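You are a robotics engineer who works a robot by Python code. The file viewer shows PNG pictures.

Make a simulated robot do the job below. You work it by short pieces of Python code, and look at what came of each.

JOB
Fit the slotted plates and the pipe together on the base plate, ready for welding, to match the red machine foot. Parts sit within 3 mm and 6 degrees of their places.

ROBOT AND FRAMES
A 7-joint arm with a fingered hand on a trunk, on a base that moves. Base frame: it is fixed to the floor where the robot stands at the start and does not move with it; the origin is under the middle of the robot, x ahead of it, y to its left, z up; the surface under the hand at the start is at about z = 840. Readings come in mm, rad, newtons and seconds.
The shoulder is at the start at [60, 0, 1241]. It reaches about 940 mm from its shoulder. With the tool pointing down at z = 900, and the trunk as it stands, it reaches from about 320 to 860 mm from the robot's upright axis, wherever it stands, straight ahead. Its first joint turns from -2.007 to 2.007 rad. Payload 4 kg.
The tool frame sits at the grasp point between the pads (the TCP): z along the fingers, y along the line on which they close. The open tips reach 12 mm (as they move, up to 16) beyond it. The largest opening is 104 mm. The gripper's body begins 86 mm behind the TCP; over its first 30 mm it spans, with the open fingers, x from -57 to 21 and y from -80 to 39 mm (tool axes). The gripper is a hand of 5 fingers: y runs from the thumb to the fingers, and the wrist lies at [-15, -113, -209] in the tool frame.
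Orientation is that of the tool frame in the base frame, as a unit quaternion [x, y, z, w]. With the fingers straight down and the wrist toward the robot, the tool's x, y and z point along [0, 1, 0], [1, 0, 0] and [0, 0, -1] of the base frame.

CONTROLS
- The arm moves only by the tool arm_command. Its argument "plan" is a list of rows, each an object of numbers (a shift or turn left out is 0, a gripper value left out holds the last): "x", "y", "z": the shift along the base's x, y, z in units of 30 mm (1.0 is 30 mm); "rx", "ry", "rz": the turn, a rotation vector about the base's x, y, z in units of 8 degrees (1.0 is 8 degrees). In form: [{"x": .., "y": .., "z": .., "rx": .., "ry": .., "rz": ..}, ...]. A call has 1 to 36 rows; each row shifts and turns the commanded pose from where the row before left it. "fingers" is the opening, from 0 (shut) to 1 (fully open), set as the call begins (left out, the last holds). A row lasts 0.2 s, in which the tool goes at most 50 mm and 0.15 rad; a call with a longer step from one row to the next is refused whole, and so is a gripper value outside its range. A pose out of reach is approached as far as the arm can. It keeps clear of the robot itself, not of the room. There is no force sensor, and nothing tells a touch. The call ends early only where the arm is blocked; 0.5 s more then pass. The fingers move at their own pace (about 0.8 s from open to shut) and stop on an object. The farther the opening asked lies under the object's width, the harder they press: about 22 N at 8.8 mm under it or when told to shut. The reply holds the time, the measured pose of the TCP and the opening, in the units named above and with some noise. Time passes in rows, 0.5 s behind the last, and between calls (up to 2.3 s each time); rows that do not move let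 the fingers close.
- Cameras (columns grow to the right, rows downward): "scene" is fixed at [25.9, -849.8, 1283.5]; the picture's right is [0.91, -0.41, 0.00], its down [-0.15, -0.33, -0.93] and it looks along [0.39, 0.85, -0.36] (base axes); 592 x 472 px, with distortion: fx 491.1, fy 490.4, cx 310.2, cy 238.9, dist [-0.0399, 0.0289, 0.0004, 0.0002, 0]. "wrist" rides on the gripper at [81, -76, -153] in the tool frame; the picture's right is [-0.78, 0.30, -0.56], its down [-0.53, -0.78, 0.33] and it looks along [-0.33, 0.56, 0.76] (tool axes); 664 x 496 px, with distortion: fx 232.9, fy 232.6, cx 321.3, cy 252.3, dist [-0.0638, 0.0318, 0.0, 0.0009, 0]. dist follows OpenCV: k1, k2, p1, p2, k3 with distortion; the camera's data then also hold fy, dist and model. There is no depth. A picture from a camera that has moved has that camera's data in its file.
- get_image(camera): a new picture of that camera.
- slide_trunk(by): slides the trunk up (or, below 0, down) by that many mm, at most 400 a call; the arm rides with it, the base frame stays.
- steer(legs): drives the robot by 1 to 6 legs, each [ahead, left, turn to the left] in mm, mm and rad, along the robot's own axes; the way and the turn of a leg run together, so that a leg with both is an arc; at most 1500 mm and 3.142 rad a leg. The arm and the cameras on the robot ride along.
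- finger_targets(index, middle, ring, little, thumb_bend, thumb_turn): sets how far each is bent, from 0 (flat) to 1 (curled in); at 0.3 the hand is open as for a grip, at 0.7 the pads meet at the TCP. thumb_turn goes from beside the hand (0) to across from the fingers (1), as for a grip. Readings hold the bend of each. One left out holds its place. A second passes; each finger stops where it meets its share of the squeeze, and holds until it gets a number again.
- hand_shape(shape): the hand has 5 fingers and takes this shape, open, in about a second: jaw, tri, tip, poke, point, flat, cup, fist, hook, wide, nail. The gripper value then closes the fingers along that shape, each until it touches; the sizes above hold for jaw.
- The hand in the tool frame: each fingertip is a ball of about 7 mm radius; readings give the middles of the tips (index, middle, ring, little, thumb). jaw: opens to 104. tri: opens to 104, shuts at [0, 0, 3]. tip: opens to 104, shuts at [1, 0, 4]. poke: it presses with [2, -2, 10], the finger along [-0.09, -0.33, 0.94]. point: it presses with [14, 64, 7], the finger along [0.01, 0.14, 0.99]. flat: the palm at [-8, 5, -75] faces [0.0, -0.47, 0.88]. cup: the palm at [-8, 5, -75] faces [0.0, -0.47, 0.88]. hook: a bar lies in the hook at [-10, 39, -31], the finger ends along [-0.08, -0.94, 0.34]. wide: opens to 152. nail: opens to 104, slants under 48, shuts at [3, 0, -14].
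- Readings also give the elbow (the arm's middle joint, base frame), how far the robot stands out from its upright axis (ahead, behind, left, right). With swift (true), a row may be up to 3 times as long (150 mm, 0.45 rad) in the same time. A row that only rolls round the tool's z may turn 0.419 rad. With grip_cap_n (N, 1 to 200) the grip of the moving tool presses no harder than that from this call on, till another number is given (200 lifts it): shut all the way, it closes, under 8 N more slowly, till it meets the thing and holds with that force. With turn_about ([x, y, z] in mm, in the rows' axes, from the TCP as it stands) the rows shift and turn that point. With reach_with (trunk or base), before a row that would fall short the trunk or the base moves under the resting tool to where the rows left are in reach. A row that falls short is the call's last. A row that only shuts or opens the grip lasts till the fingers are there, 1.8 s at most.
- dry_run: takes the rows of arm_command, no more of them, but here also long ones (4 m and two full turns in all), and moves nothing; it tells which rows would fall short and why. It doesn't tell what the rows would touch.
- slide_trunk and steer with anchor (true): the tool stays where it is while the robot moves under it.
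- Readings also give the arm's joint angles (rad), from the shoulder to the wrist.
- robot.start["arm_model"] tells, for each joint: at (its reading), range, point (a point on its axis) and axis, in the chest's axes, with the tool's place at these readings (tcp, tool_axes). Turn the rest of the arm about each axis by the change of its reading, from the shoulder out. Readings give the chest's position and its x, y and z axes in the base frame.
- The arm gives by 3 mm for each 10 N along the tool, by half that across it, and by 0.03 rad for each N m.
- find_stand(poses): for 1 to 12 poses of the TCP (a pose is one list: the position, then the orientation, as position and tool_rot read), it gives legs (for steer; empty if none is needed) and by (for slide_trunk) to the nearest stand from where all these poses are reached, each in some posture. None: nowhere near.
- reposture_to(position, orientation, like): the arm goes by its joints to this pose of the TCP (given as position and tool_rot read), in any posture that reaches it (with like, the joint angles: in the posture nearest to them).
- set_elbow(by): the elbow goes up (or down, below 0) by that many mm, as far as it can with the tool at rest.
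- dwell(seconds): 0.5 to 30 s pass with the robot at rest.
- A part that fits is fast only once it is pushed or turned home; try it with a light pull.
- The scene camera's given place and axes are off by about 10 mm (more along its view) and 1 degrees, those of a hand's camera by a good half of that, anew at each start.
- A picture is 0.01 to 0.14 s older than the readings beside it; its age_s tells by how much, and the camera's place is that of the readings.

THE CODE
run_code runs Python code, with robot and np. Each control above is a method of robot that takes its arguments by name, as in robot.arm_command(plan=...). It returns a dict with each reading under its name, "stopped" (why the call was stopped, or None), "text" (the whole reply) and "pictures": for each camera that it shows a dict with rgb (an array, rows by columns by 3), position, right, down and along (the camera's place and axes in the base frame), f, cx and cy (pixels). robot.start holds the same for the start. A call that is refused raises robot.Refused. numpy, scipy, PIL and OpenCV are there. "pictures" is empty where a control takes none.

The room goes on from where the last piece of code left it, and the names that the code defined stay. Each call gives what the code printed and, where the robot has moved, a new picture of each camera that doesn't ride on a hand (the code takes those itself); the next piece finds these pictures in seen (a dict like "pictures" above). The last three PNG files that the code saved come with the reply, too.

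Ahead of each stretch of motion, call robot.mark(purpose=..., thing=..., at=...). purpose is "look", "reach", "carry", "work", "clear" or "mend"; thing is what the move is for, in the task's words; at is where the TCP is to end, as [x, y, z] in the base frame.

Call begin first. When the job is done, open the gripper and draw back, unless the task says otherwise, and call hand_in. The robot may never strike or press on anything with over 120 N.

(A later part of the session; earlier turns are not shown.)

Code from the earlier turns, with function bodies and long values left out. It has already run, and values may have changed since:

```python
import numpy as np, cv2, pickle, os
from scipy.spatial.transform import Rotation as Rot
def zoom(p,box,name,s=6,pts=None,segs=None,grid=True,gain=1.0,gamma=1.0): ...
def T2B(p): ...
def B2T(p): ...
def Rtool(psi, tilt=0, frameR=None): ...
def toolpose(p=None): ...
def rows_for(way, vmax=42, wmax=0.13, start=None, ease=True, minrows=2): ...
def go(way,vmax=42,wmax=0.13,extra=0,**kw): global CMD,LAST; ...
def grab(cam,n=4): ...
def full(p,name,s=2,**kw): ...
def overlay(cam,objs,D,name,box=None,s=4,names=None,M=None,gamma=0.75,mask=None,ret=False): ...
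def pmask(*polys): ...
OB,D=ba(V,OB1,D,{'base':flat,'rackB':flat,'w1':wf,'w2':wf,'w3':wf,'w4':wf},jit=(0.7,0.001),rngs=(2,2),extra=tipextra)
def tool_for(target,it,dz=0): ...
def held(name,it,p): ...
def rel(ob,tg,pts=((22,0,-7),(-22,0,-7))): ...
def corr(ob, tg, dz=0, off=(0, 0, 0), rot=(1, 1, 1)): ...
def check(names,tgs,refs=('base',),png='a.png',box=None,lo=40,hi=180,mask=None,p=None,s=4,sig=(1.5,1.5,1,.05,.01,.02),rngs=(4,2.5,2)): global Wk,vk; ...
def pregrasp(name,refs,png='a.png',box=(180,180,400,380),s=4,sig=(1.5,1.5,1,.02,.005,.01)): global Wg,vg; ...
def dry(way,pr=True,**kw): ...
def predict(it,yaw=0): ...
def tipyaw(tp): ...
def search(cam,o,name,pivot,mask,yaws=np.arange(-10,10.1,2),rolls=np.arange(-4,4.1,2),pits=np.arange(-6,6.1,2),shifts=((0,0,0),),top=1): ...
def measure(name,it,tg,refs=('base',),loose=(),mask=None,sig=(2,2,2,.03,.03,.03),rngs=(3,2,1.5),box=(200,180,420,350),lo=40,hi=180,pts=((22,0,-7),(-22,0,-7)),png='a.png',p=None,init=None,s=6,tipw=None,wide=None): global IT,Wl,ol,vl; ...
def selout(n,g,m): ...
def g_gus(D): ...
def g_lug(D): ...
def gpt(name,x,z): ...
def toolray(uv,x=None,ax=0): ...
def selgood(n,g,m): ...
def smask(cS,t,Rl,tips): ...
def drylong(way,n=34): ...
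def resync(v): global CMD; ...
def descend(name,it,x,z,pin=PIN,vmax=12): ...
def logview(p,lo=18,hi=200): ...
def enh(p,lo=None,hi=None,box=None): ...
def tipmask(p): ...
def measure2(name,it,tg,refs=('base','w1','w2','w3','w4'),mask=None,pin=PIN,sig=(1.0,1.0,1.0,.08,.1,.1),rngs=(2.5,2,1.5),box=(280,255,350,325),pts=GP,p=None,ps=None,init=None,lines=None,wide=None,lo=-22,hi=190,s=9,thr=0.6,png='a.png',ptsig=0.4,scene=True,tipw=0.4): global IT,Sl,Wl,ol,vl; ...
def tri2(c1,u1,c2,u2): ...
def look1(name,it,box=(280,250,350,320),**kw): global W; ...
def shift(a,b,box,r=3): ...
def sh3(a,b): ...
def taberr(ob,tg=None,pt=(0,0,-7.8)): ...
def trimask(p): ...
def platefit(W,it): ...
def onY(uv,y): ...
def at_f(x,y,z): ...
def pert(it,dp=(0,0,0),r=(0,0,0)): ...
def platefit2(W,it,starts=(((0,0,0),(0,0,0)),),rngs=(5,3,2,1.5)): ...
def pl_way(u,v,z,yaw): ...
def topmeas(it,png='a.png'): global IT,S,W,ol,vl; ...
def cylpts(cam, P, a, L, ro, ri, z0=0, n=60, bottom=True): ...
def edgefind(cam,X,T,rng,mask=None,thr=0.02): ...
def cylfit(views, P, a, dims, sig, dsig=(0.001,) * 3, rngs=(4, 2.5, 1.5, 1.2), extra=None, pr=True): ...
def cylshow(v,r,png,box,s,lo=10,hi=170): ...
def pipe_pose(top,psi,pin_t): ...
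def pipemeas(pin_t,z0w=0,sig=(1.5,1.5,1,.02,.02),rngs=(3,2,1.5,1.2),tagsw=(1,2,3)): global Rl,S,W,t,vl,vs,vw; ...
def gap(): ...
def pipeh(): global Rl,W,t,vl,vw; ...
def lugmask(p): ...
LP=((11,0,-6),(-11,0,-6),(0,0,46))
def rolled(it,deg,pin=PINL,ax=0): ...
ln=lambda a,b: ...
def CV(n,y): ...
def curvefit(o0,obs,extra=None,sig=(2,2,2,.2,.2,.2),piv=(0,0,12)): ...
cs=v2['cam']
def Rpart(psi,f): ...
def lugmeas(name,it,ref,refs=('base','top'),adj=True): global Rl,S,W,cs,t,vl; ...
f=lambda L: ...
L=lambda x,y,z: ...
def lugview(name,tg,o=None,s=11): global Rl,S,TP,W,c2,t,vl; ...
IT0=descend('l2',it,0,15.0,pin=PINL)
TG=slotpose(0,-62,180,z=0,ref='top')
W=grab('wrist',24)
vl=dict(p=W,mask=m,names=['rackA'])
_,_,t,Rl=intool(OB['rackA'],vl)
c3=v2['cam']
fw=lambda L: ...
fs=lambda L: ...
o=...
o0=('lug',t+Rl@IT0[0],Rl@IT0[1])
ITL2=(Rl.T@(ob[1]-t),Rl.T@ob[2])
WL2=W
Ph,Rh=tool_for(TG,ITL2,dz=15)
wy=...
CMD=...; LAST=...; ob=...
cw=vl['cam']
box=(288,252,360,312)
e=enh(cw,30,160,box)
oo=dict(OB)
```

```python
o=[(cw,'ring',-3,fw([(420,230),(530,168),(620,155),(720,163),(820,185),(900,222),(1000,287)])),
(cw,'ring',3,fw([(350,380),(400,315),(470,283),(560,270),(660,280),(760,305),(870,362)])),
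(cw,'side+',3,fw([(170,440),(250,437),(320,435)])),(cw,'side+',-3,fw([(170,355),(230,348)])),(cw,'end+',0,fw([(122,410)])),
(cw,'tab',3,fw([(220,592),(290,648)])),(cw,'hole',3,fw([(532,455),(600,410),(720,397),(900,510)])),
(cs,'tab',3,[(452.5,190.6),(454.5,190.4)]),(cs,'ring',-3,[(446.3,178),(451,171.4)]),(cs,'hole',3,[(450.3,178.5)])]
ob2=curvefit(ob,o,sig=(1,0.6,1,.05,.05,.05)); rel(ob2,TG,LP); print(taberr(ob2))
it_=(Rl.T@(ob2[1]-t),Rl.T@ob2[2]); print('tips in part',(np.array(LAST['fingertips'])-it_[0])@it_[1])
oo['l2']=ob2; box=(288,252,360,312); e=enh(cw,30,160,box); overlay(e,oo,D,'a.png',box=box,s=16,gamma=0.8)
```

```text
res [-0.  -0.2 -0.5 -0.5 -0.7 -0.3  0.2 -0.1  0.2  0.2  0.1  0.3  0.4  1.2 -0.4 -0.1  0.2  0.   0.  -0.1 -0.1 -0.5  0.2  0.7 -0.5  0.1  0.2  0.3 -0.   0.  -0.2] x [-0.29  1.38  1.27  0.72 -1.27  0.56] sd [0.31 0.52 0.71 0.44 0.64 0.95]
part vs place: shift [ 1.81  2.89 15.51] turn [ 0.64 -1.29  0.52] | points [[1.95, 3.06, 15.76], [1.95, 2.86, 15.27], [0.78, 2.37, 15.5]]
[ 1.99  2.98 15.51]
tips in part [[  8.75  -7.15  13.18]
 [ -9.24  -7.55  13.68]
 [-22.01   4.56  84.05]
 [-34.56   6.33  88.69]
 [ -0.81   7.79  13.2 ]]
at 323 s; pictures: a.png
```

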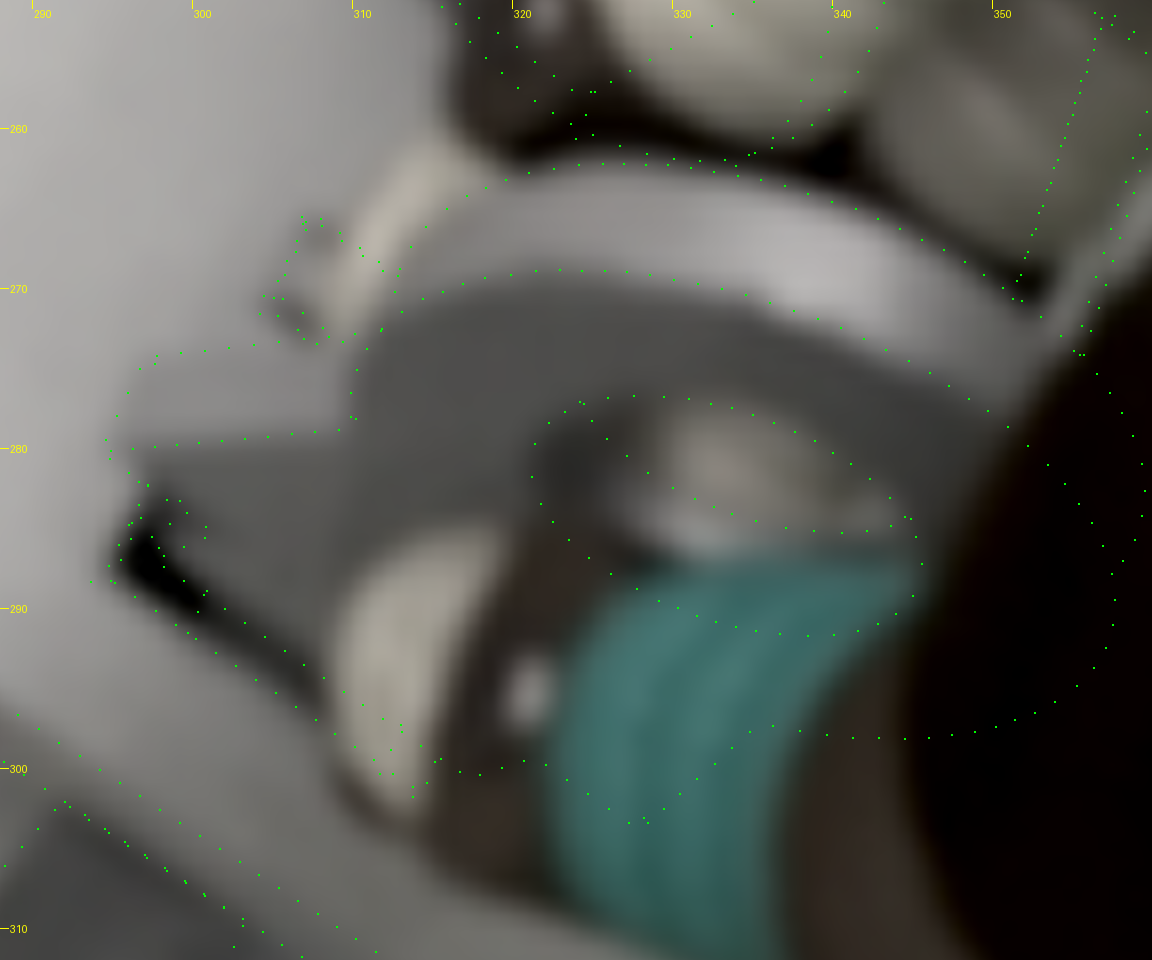

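```python
tpw=np.array(LAST['fingertips'])@Rl.T+t
def ex(ob_):
    q=(tpw-ob_[1])@ob_[2]; mid=(q[4,1]+(q[0,1]+q[1,1])/2)/2
    return [(mid-1.35)/0.25,(q[4,2]-14.0)/0.7,(q[0,1]-q[1,1])/0.8]
ob2=curvefit(ob,o,extra=ex,sig=(1,2,2,.05,.05,.05)); rel(ob2,TG,LP); print(taberr(ob2))
it_=(Rl.T@(ob2[1]-t),Rl.T@ob2[2]); print('tips in part',(np.array(LAST['fingertips'])-it_[0])@it_[1])
oo['l2']=ob2; box=(288,252,360,312); e=enh(cw,30,160,box); overlay(e,oo,D,'a.png',box=box,s=16,gamma=0.8)
box=(436,165,468,199); e=enh(cs,25,130,box); overlay(e,oo,D,'b.png',box=box,s=20,gamma=0.8,names=['l2','top'])
print('view dir',((ob2[1]-cw['position'])/np.linalg.norm(ob2[1]-cw['position']))@TG[1])
```

```text
res [ 0.  -0.2 -0.5 -0.5 -0.6 -0.3  0.2 -0.1  0.2  0.1  0.   0.3  0.4  1.3 -0.4 -0.1  0.2  0.   0.  -0.1 -0.2 -0.7  0.2  0.8 -0.3  0.2  0.4  0.5 -0.  -0.2 -0.2] x [-0.56  0.73  0.51  0.76 -1.25  1.26] sd [0.26 0.38 0.52 0.5  0.68 0.89]
part vs place: shift [ 1.54  2.25 14.75] turn [ 0.68 -1.27  1.23] | points [[1.67, 2.56, 15.0], [1.68, 2.09, 14.51], [0.52, 1.69, 14.74]]
[ 1.71  2.35 14.76]
tips in part [[  8.96  -6.61  13.93]
 [ -9.04  -6.79  14.43]
 [-21.67   5.55  84.79]
 [-34.2    7.47  89.41]
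 [ -0.41   8.45  13.93]]
view dir [-0.37 -0.46 -0.81]
at 323 s; pictures: a.png, b.png
```

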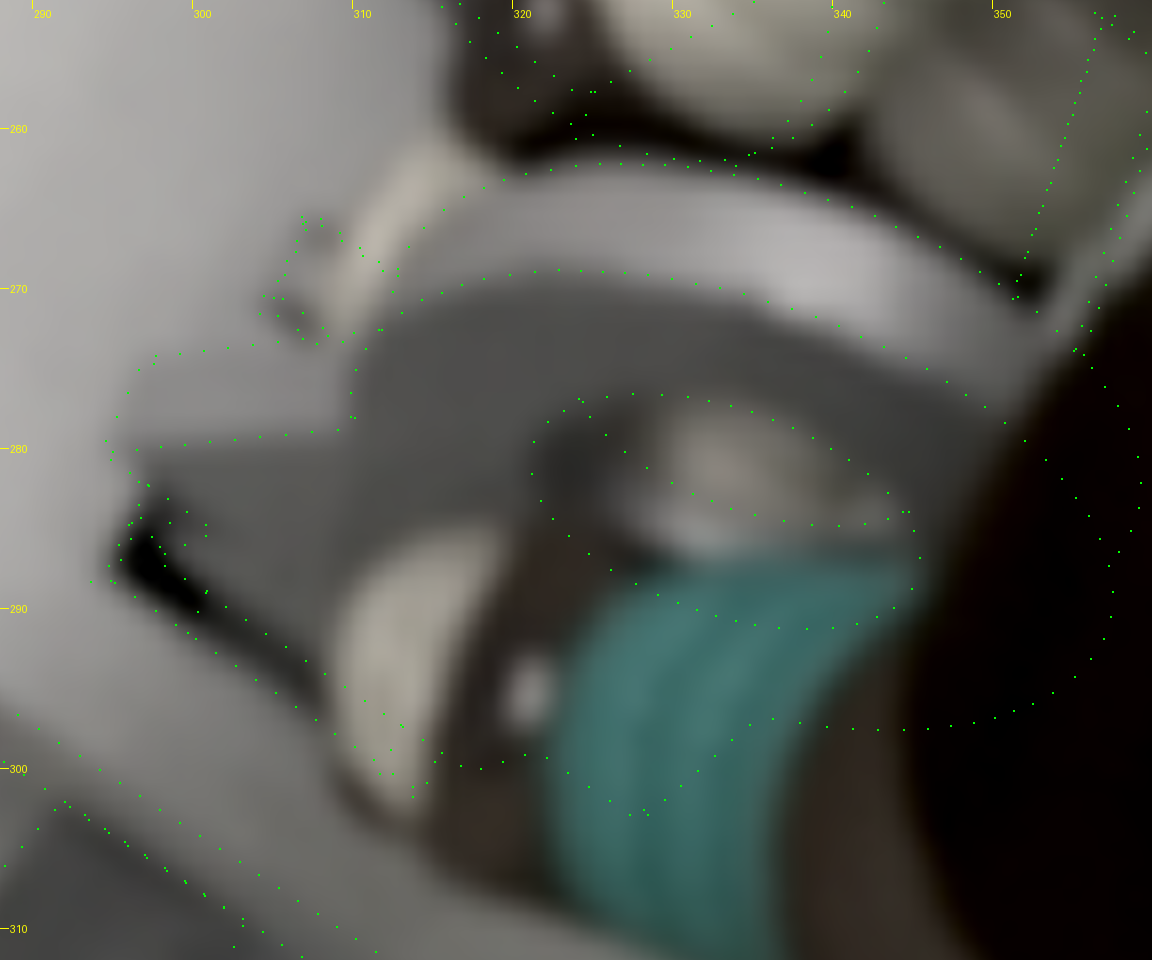

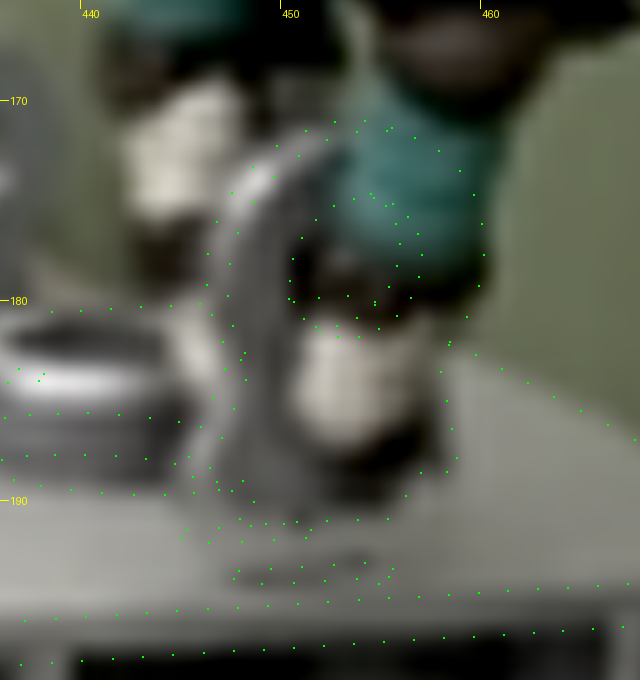

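```python
ITL2=it_; WL2=W
go([corr(ob2,TG,dz=7.5,rot=(0.7,0.7,0.6))],vmax=2.6,wmax=0.02)
ob=lugmeas('l2',ITL2,WL2); print(taberr(ob), LAST['fingertips'])
```

```text
rows 5 stopped None | err [-3.   -0.96  0.72] [-0.06  0.47  0.25] | at [779.93 429.44 949.29] grip 0.8 q [0.391, 1.19, 0.391, 1.143, 0.415, 0.904, -1.906]
 view 0 {'base': 150, 'top': 117} med 0.10 [ 1.31 -1.59 -1.02] [-0.01  0.02 -0.05]
ring (np.float64(-0.125), np.float64(0.25), 0.981) thumb (np.float64(0.25), np.float64(0.5), 0.994) index (np.float64(-0.125), np.float64(0.125), 0.997)
part vs place: shift [0.2  1.12 7.96] turn [ 0.3  -0.85  0.72] | points [[0.28, 1.29, 8.13], [0.29, 1.02, 7.8], [-0.49, 0.87, 7.95]]
[0.31 1.16 7.96] [[8.2, 6.6, 3.7], [-7.4, 7.4, 3.7], [-24.4, -3.5, -66.6], [-37.0, -5.7, -70.9], [-0.6, -8.8, 3.3]]
at 324 s; pictures: scene, a.png, b.png
```

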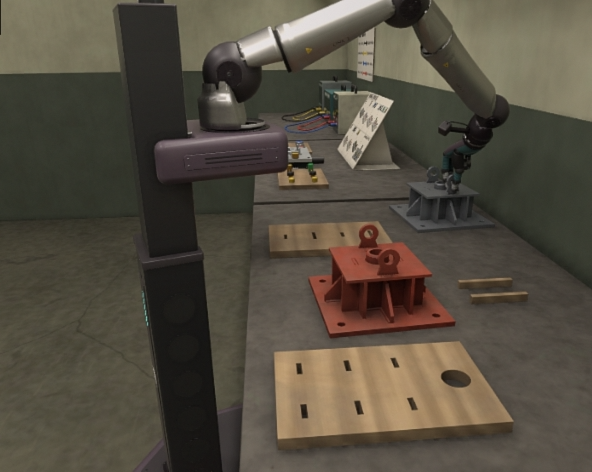

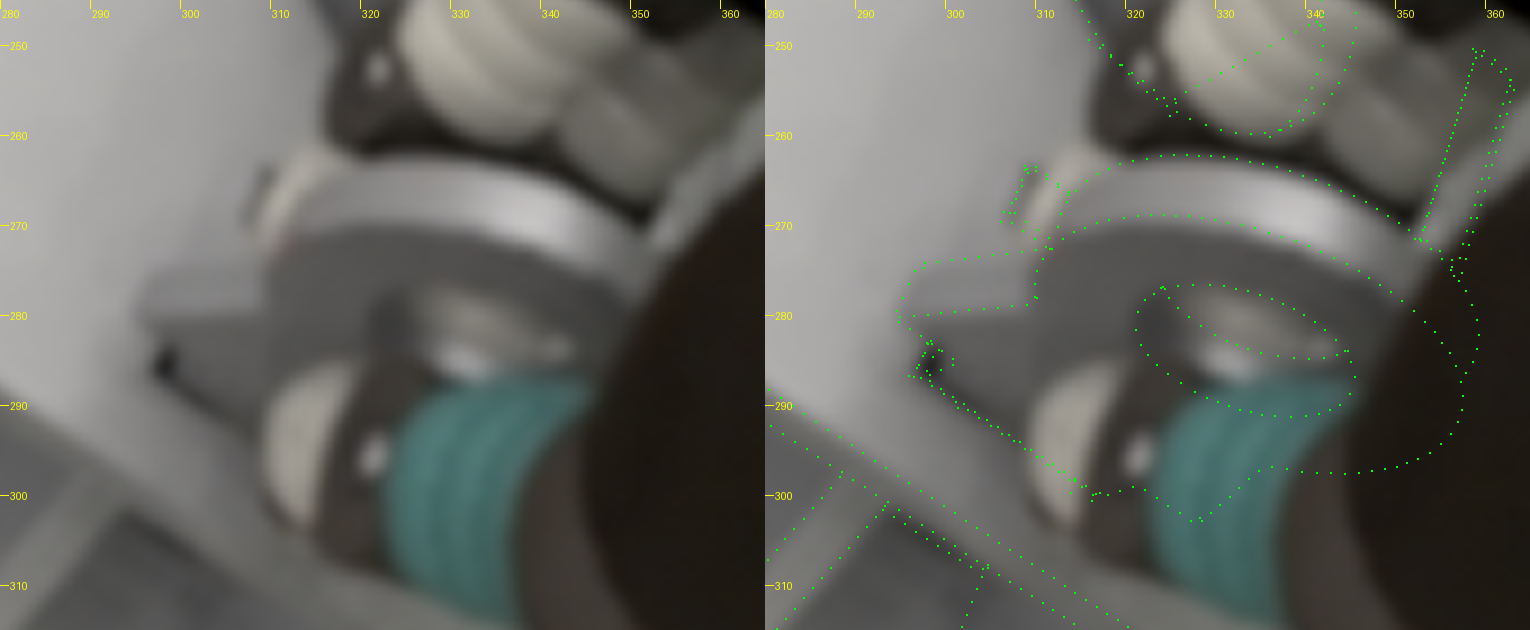

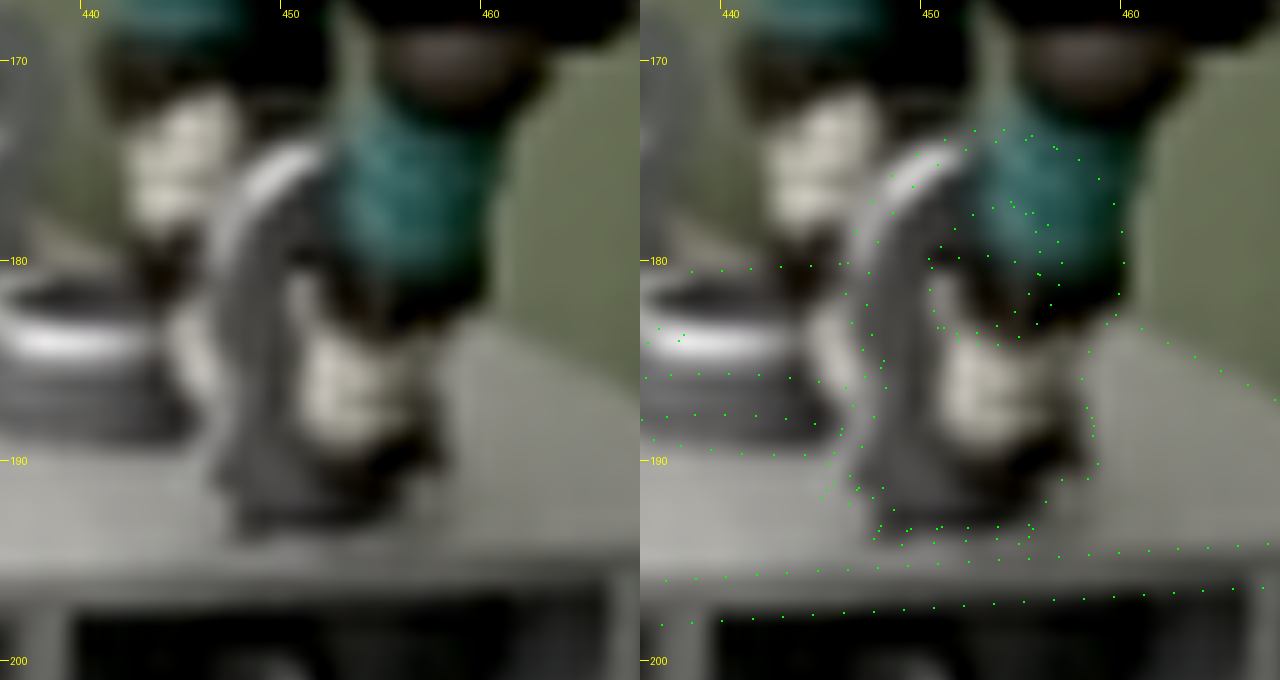

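```python
go([(CMD[0]+TG[1]@np.array([0,-1.0,-1.8]),CMD[1])],vmax=1.2,wmax=0.02)
ob=lugmeas('l2',ITL2,WL2); print(taberr(ob), LAST['fingertips'])
```

```text
rows 2 stopped None | err [-2.16 -1.68 -0.37] [-0.14  0.36  0.19] | at [780.67 429.71 946.4 ] grip 0.9 q [0.389, 1.194, 0.391, 1.14, 0.415, 0.901, -1.908]
 view 0 {'base': 150, 'top': 107} med 0.09 [ 0.72 -0.94 -0.26] [0.05 0.09 0.01]
ring (np.float64(-0.25), np.float64(-0.5), 0.982) thumb (np.float64(0.125), np.float64(0.0), 0.992) index (np.float64(0.0), np.float64(0.125), 0.999)
part vs place: shift [ 0.21 -0.01  5.85] turn [ 0.33 -0.81  0.73] | points [[0.3, 0.16, 6.01], [0.3, -0.12, 5.69], [-0.44, -0.28, 5.84]]
[0.32 0.03 5.85] [[8.2, 6.6, 3.7], [-7.4, 7.4, 3.7], [-24.4, -3.5, -66.6], [-37.0, -5.7, -70.9], [-0.6, -8.8, 3.3]]
at 325 s; pictures: scene, a.png, b.png
```

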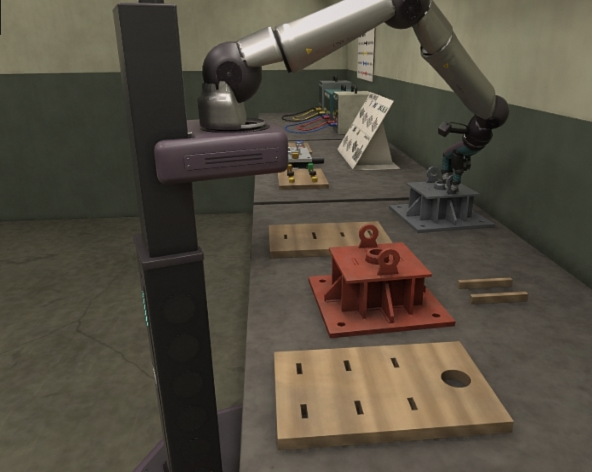

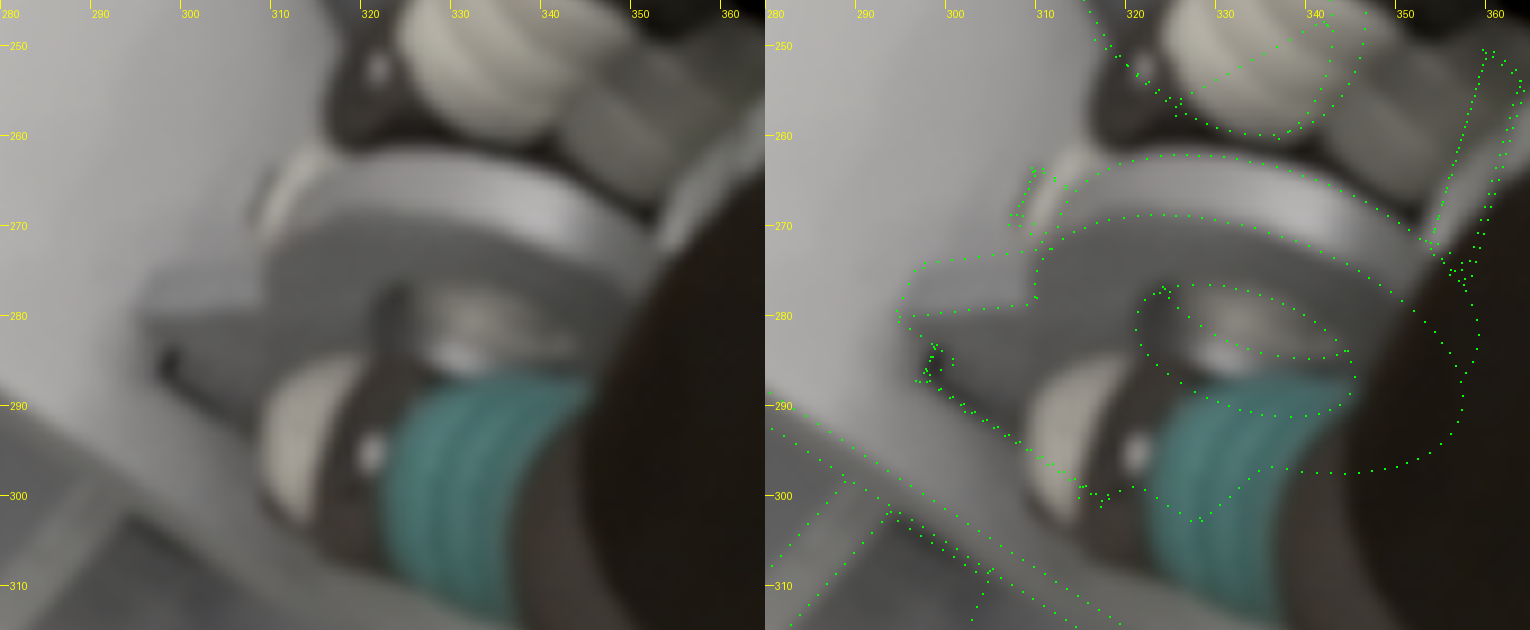

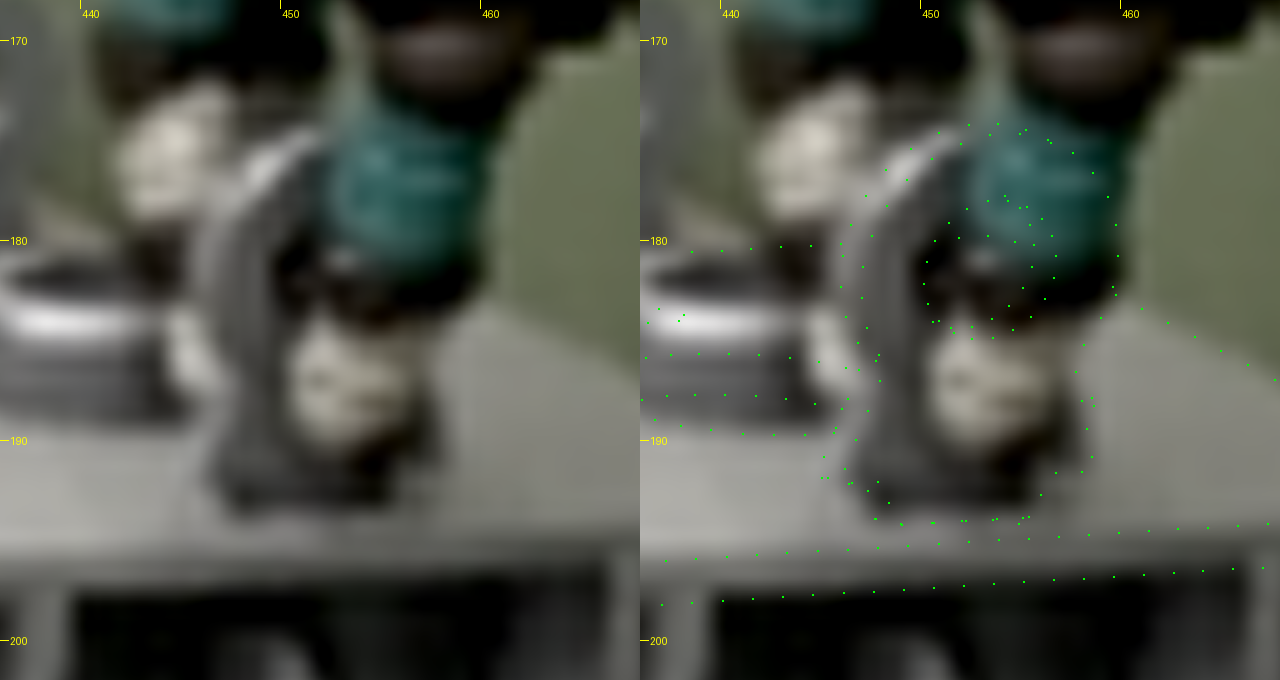

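```python
go([(CMD[0]+TG[1]@np.array([0,0.2,-3.4]),CMD[1])],vmax=1.3,wmax=0.02)
ob=lugmeas('l2',ITL2,WL2); print(taberr(ob), LAST['fingertips'])
```

```text
rows 5 stopped None | err [-3.16 -2.18 -0.12] [-0.17  0.35  0.22] | at [779.69 429.01 943.25] grip 0.9 q [0.391, 1.201, 0.391, 1.14, 0.414, 0.897, -1.911]
 view 0 {'base': 149, 'top': 99} med 0.08 [ 1.32 -1.34 -0.48] [ 0.11  0.08 -0.02]
ring (np.float64(-0.125), np.float64(-0.125), 0.985) thumb (np.float64(0.125), np.float64(0.0), 0.993) index (np.float64(0.0), np.float64(0.125), 0.997)
part vs place: shift [0.6  0.92 2.6 ] turn [ 0.3  -0.79  0.73] | points [[0.68, 1.09, 2.75], [0.68, 0.81, 2.45], [-0.04, 0.67, 2.59]]
[0.7  0.96 2.6 ] [[8.2, 6.6, 3.7], [-7.4, 7.4, 3.7], [-24.4, -3.5, -66.6], [-37.0, -5.7, -70.9], [-0.6, -8.8, 3.3]]
at 326 s; pictures: scene, a.png, b.png
```

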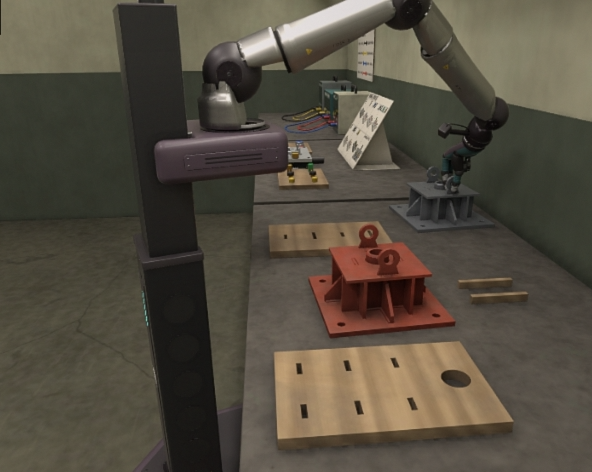

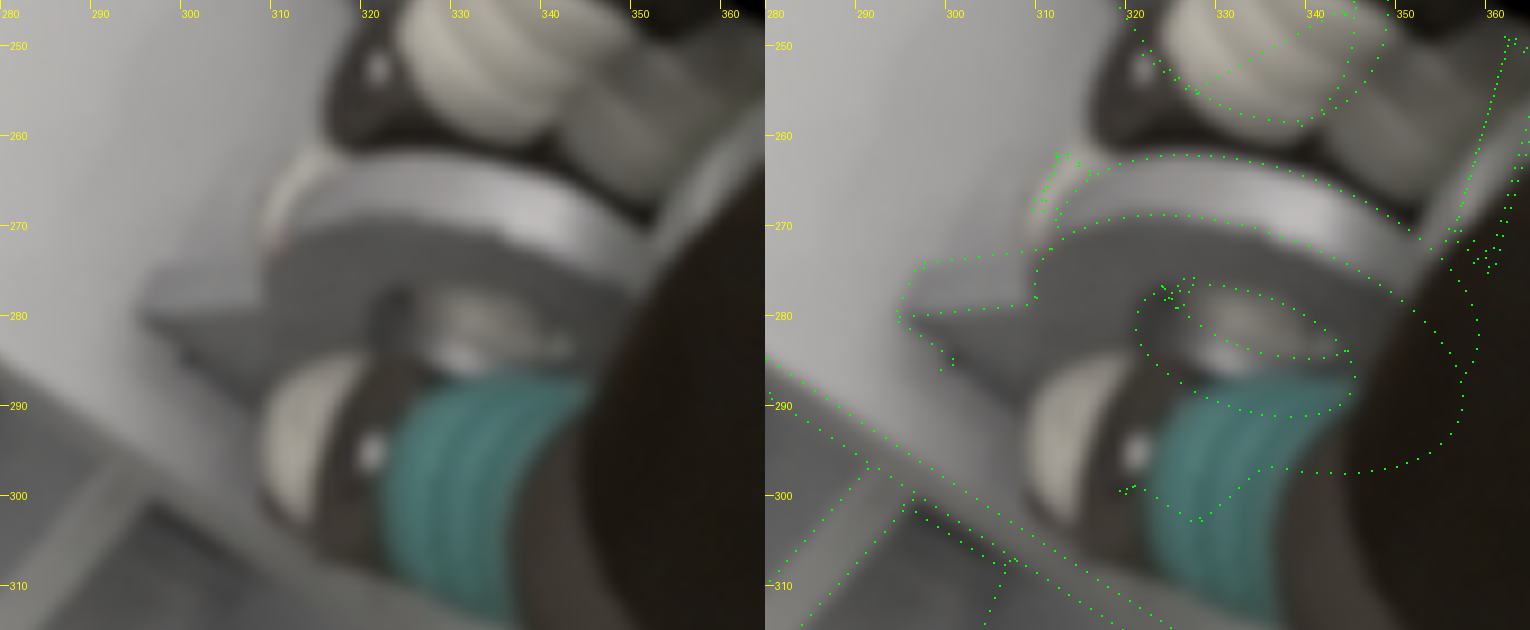

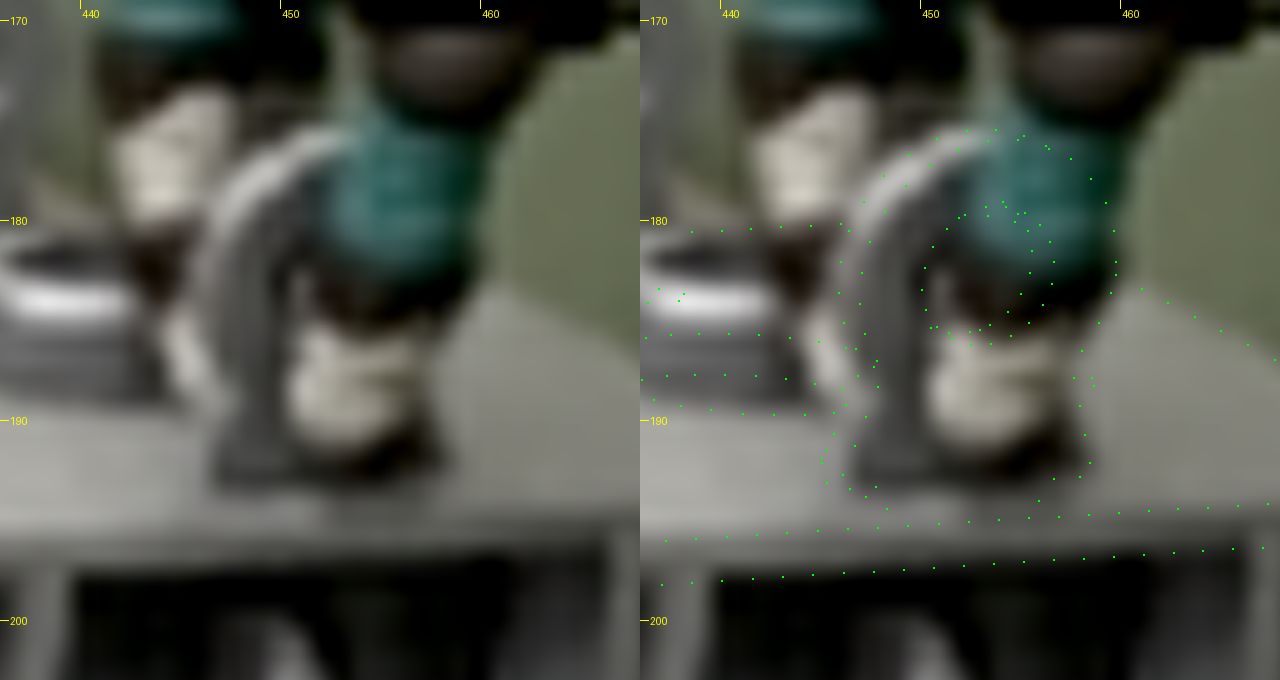

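```python
go([(CMD[0]+TG[1]@np.array([-0.3,-0.6,-3.2]),CMD[1])],vmax=1.3,wmax=0.02)
ob=lugmeas('l2',ITL2,WL2); print(taberr(ob), LAST['fingertips'])
```

```text
rows 5 stopped None | err [-2.72 -2.59  1.48] [-0.03  0.38  0.17] | at [780.36 429.23 941.65] grip 0.9 q [0.389, 1.206, 0.391, 1.136, 0.414, 0.895, -1.913]
 view 0 {'base': 152, 'top': 98} med 0.08 [ 0.63 -0.85 -0.84] [0.01 0.02 0.  ]
ring (np.float64(-0.125), np.float64(-0.5), 0.977) thumb (np.float64(0.125), np.float64(-0.125), 0.994) index (np.float64(0.0), np.float64(0.125), 0.995)
part vs place: shift [0.44 0.45 0.53] turn [ 0.27 -0.75  0.7 ] | points [[0.52, 0.62, 0.67], [0.52, 0.35, 0.38], [-0.16, 0.23, 0.52]]
[0.54 0.49 0.53] [[8.2, 6.6, 3.7], [-7.4, 7.4, 3.7], [-24.4, -3.5, -66.6], [-37.0, -5.7, -70.9], [-0.6, -8.8, 3.3]]
at 327 s; pictures: scene, a.png, b.png
```

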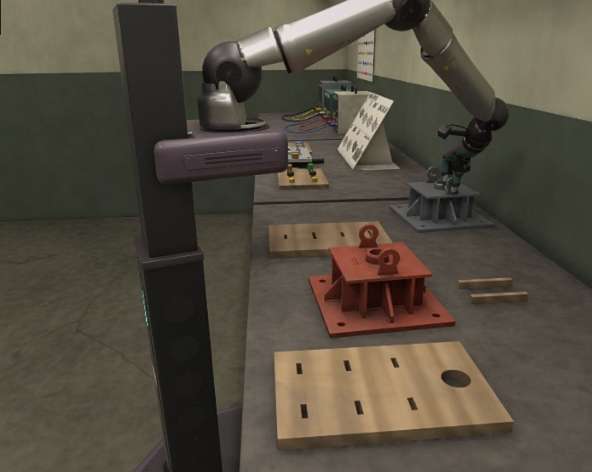

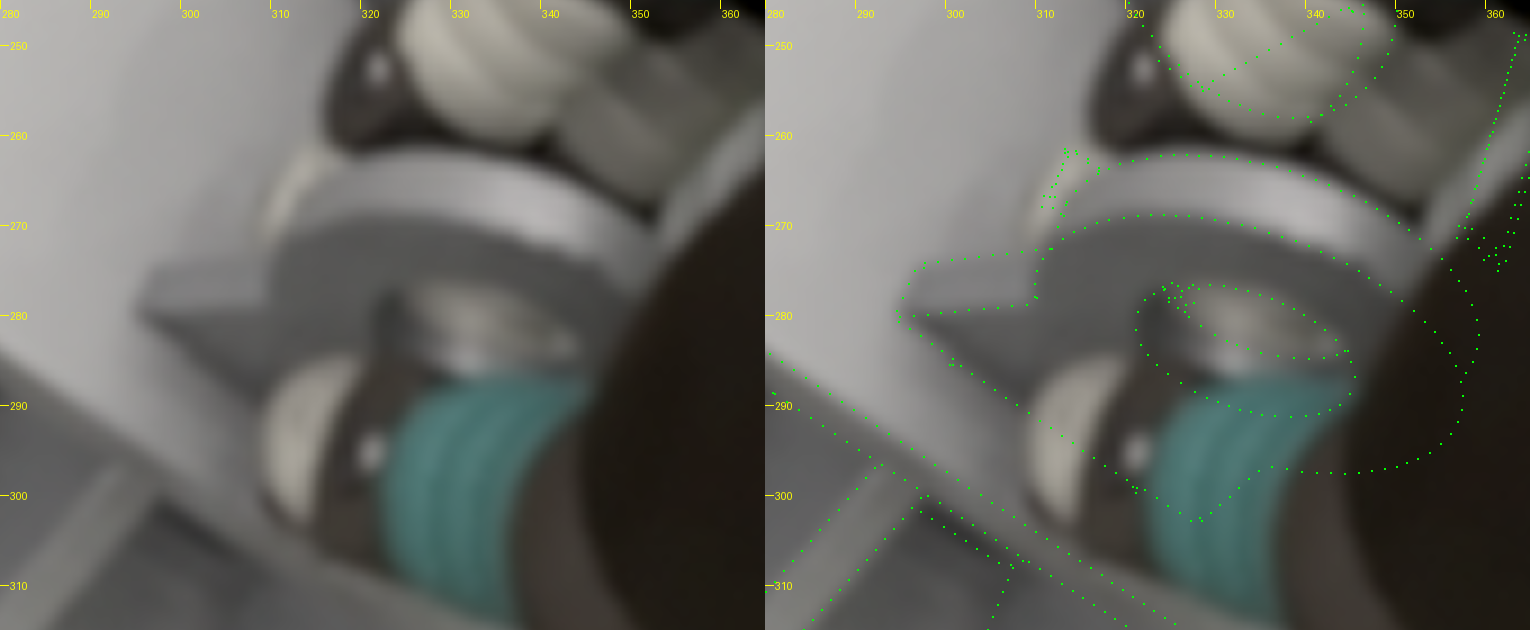

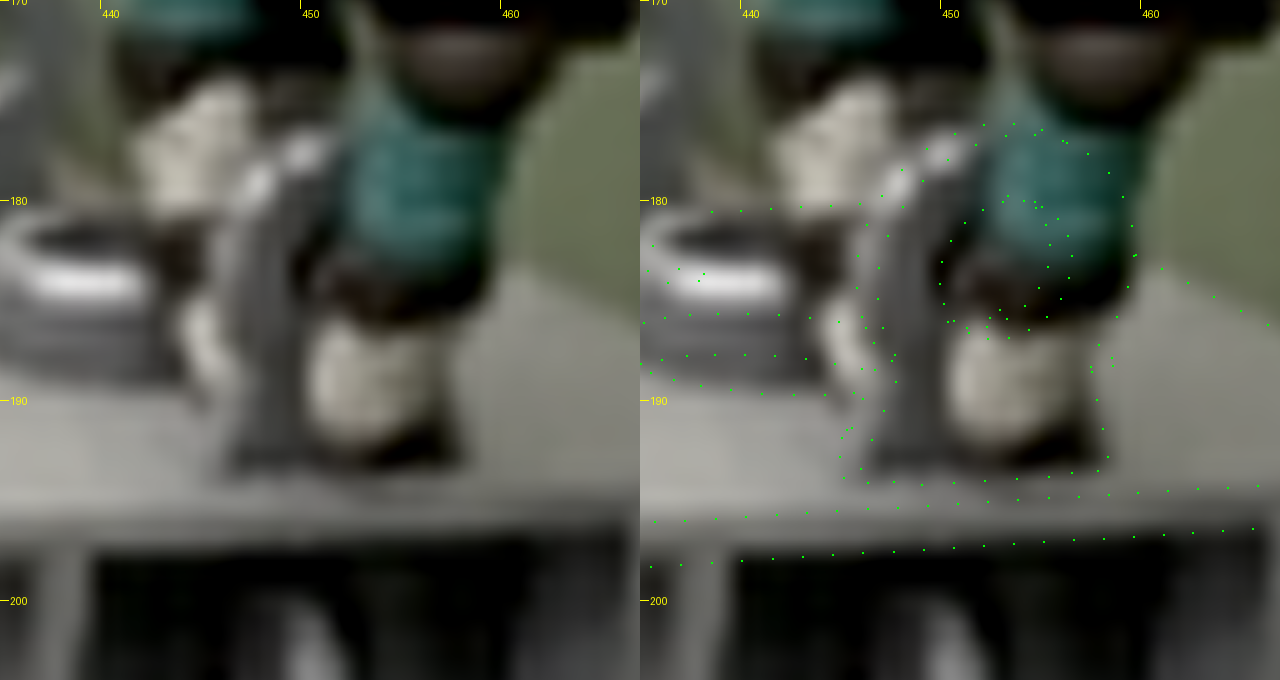

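```python
e=CMD[0]+[0,0,66]
robot.mark(purpose='clear',thing='lifting lug',at=e.round().tolist())
rows,end=rows_for([(CMD[0]+[0,0,40],CMD[1]),(e,CMD[1])],14)
r=robot.arm_command(plan=[{'x':0}]+rows,fingers=0.18); LAST=r; CMD=list(end)
print(r['stopped'],r['grip_width'],B2T(toolpose()[0]-CMD[0]))
OB['l2']=('lug',*TG)
lugview('l2',TG)
overlay(vl['cam'],OB,D,'c.png',box=(160,160,440,440),s=4.5,gamma=0.8)
```

```text
None 19.7 [-1.6  -2.41 -0.36]
 view 0 {'base': 132, 'top': 105} med 0.08 [ 0.63 -1.08  0.05] [-0.02 -0.06 -0.01]
tips [[9.3, -16.0, 79.5], [-8.3, -17.0, 80.5], [-1.6, 17.6, 79.3]]
[251, 268, 321, 328]
at 329 s; pictures: scene, a.png, b.png, c.png
```

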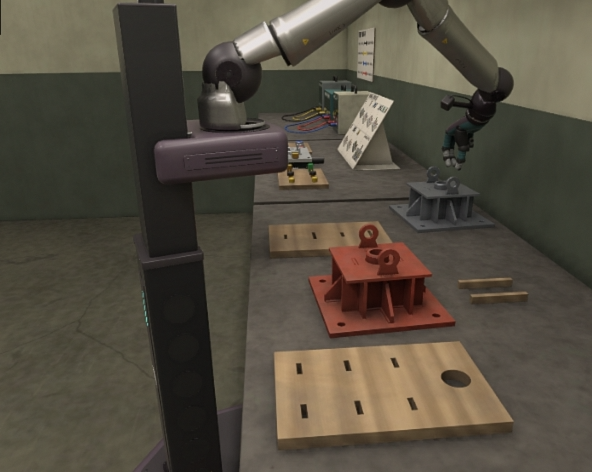

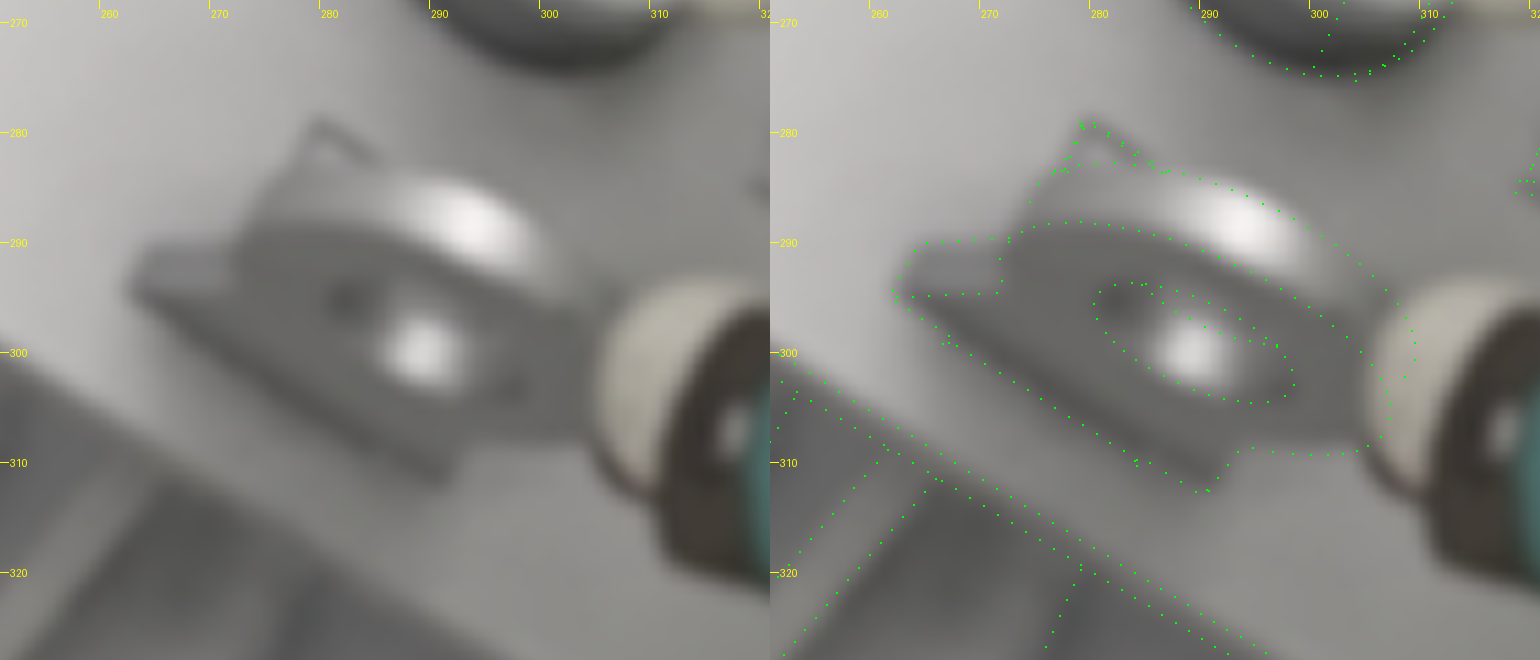

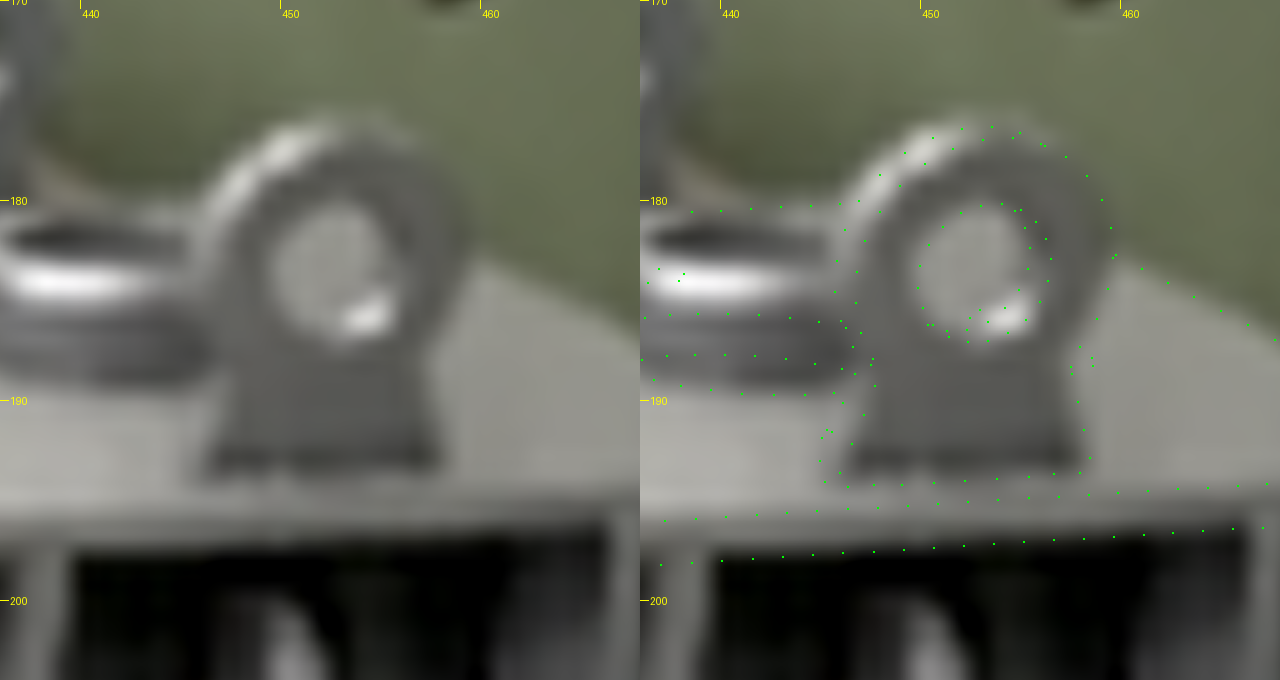

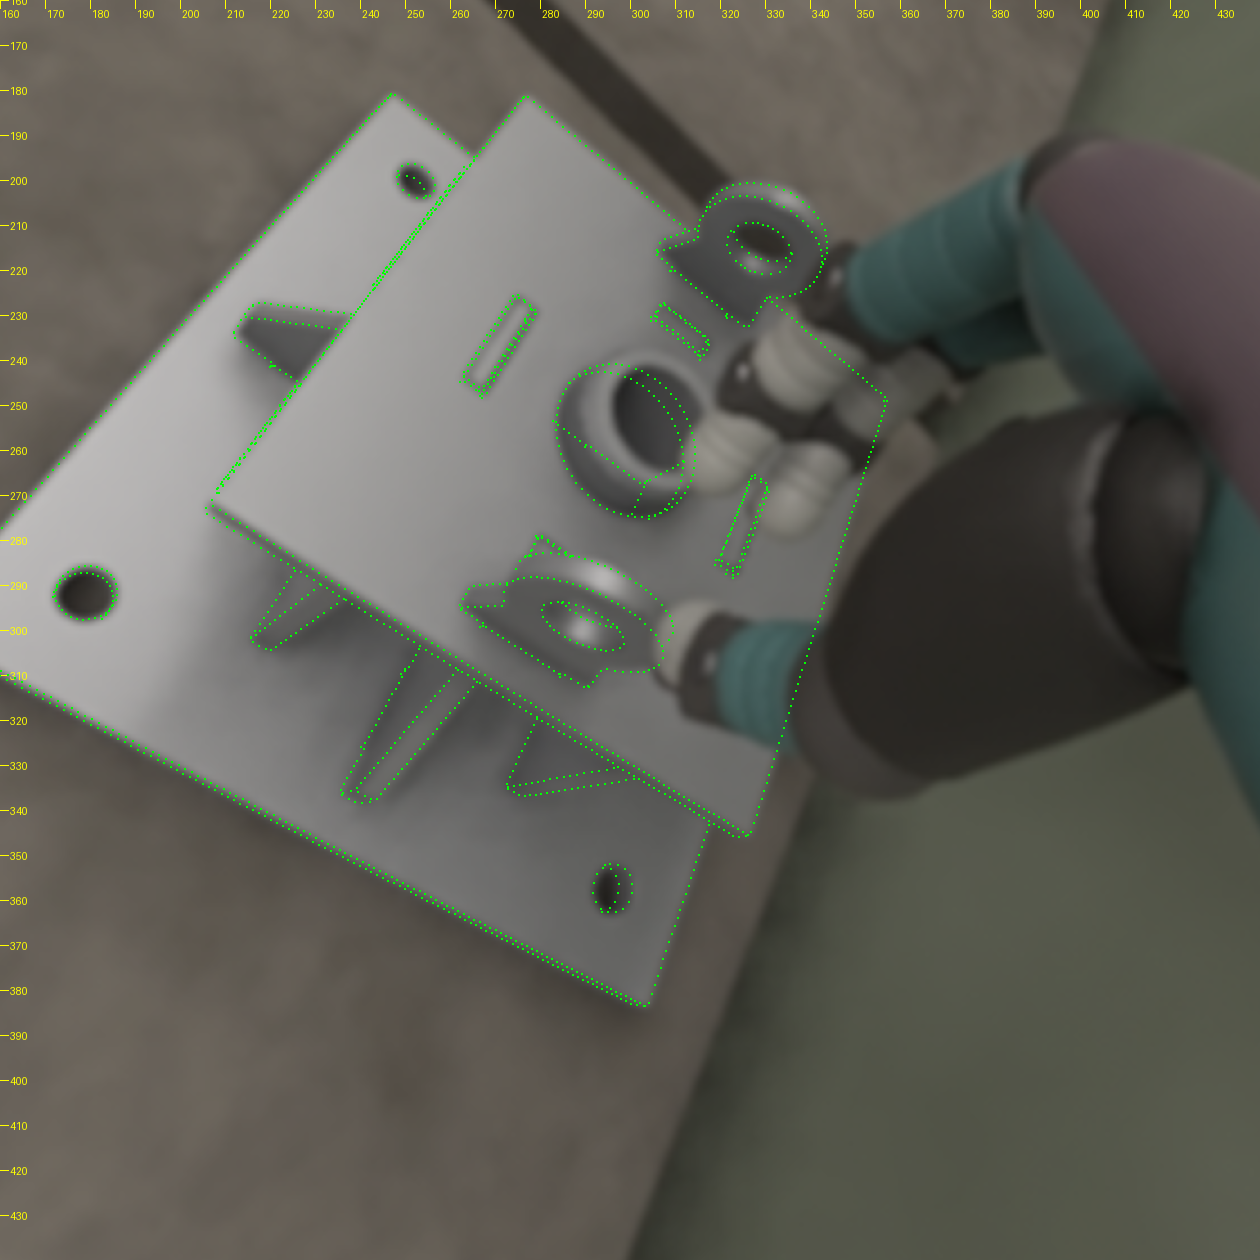

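```python
wy=[(T2B([750,415,1045]),Rtool(85,0)),(T2B([590,400,1060]),Rtool(50,0))]
if dry(wy,vmax=34):
    robot.mark(purpose='clear',thing='machine foot',at=wy[-1][0].round().tolist())
    go(wy,vmax=34,fingers=1.0)
    W=grab('wrist',24); S=grab('scene',24)
    print(list(OB))
    vl=dict(p=W,mask=pmask([(300,150),(664,100),(664,496),(260,496),(260,300)])*0+0,names=['base','top'])
    full(W,'a.png')
    zoom(S,(380,155,510,240),'b.png',s=10,gamma=0.75); zoom(S,(295,215,465,345),'c.png',s=7,gamma=0.8)
```

```text
9 every row is in reach
rows 9 stopped None | err [-0.81 -1.6   0.61] [ 0.11  0.37 -0.01] | at [ 589.19  398.4  1060.61] grip 96.1 q [0.784, 0.501, 0.805, 2.236, 1.031, 0.044, -1.703]
['base', 'rackB', 'table', 'w1', 'w2', 'w3', 'w4', 'rbase', 'rtop', 'top', 'rackA', 'g1', 'g2', 'g3', 'g4', 'l1', 'l2']
at 346 s; pictures: scene, a.png, b.png, c.png
```

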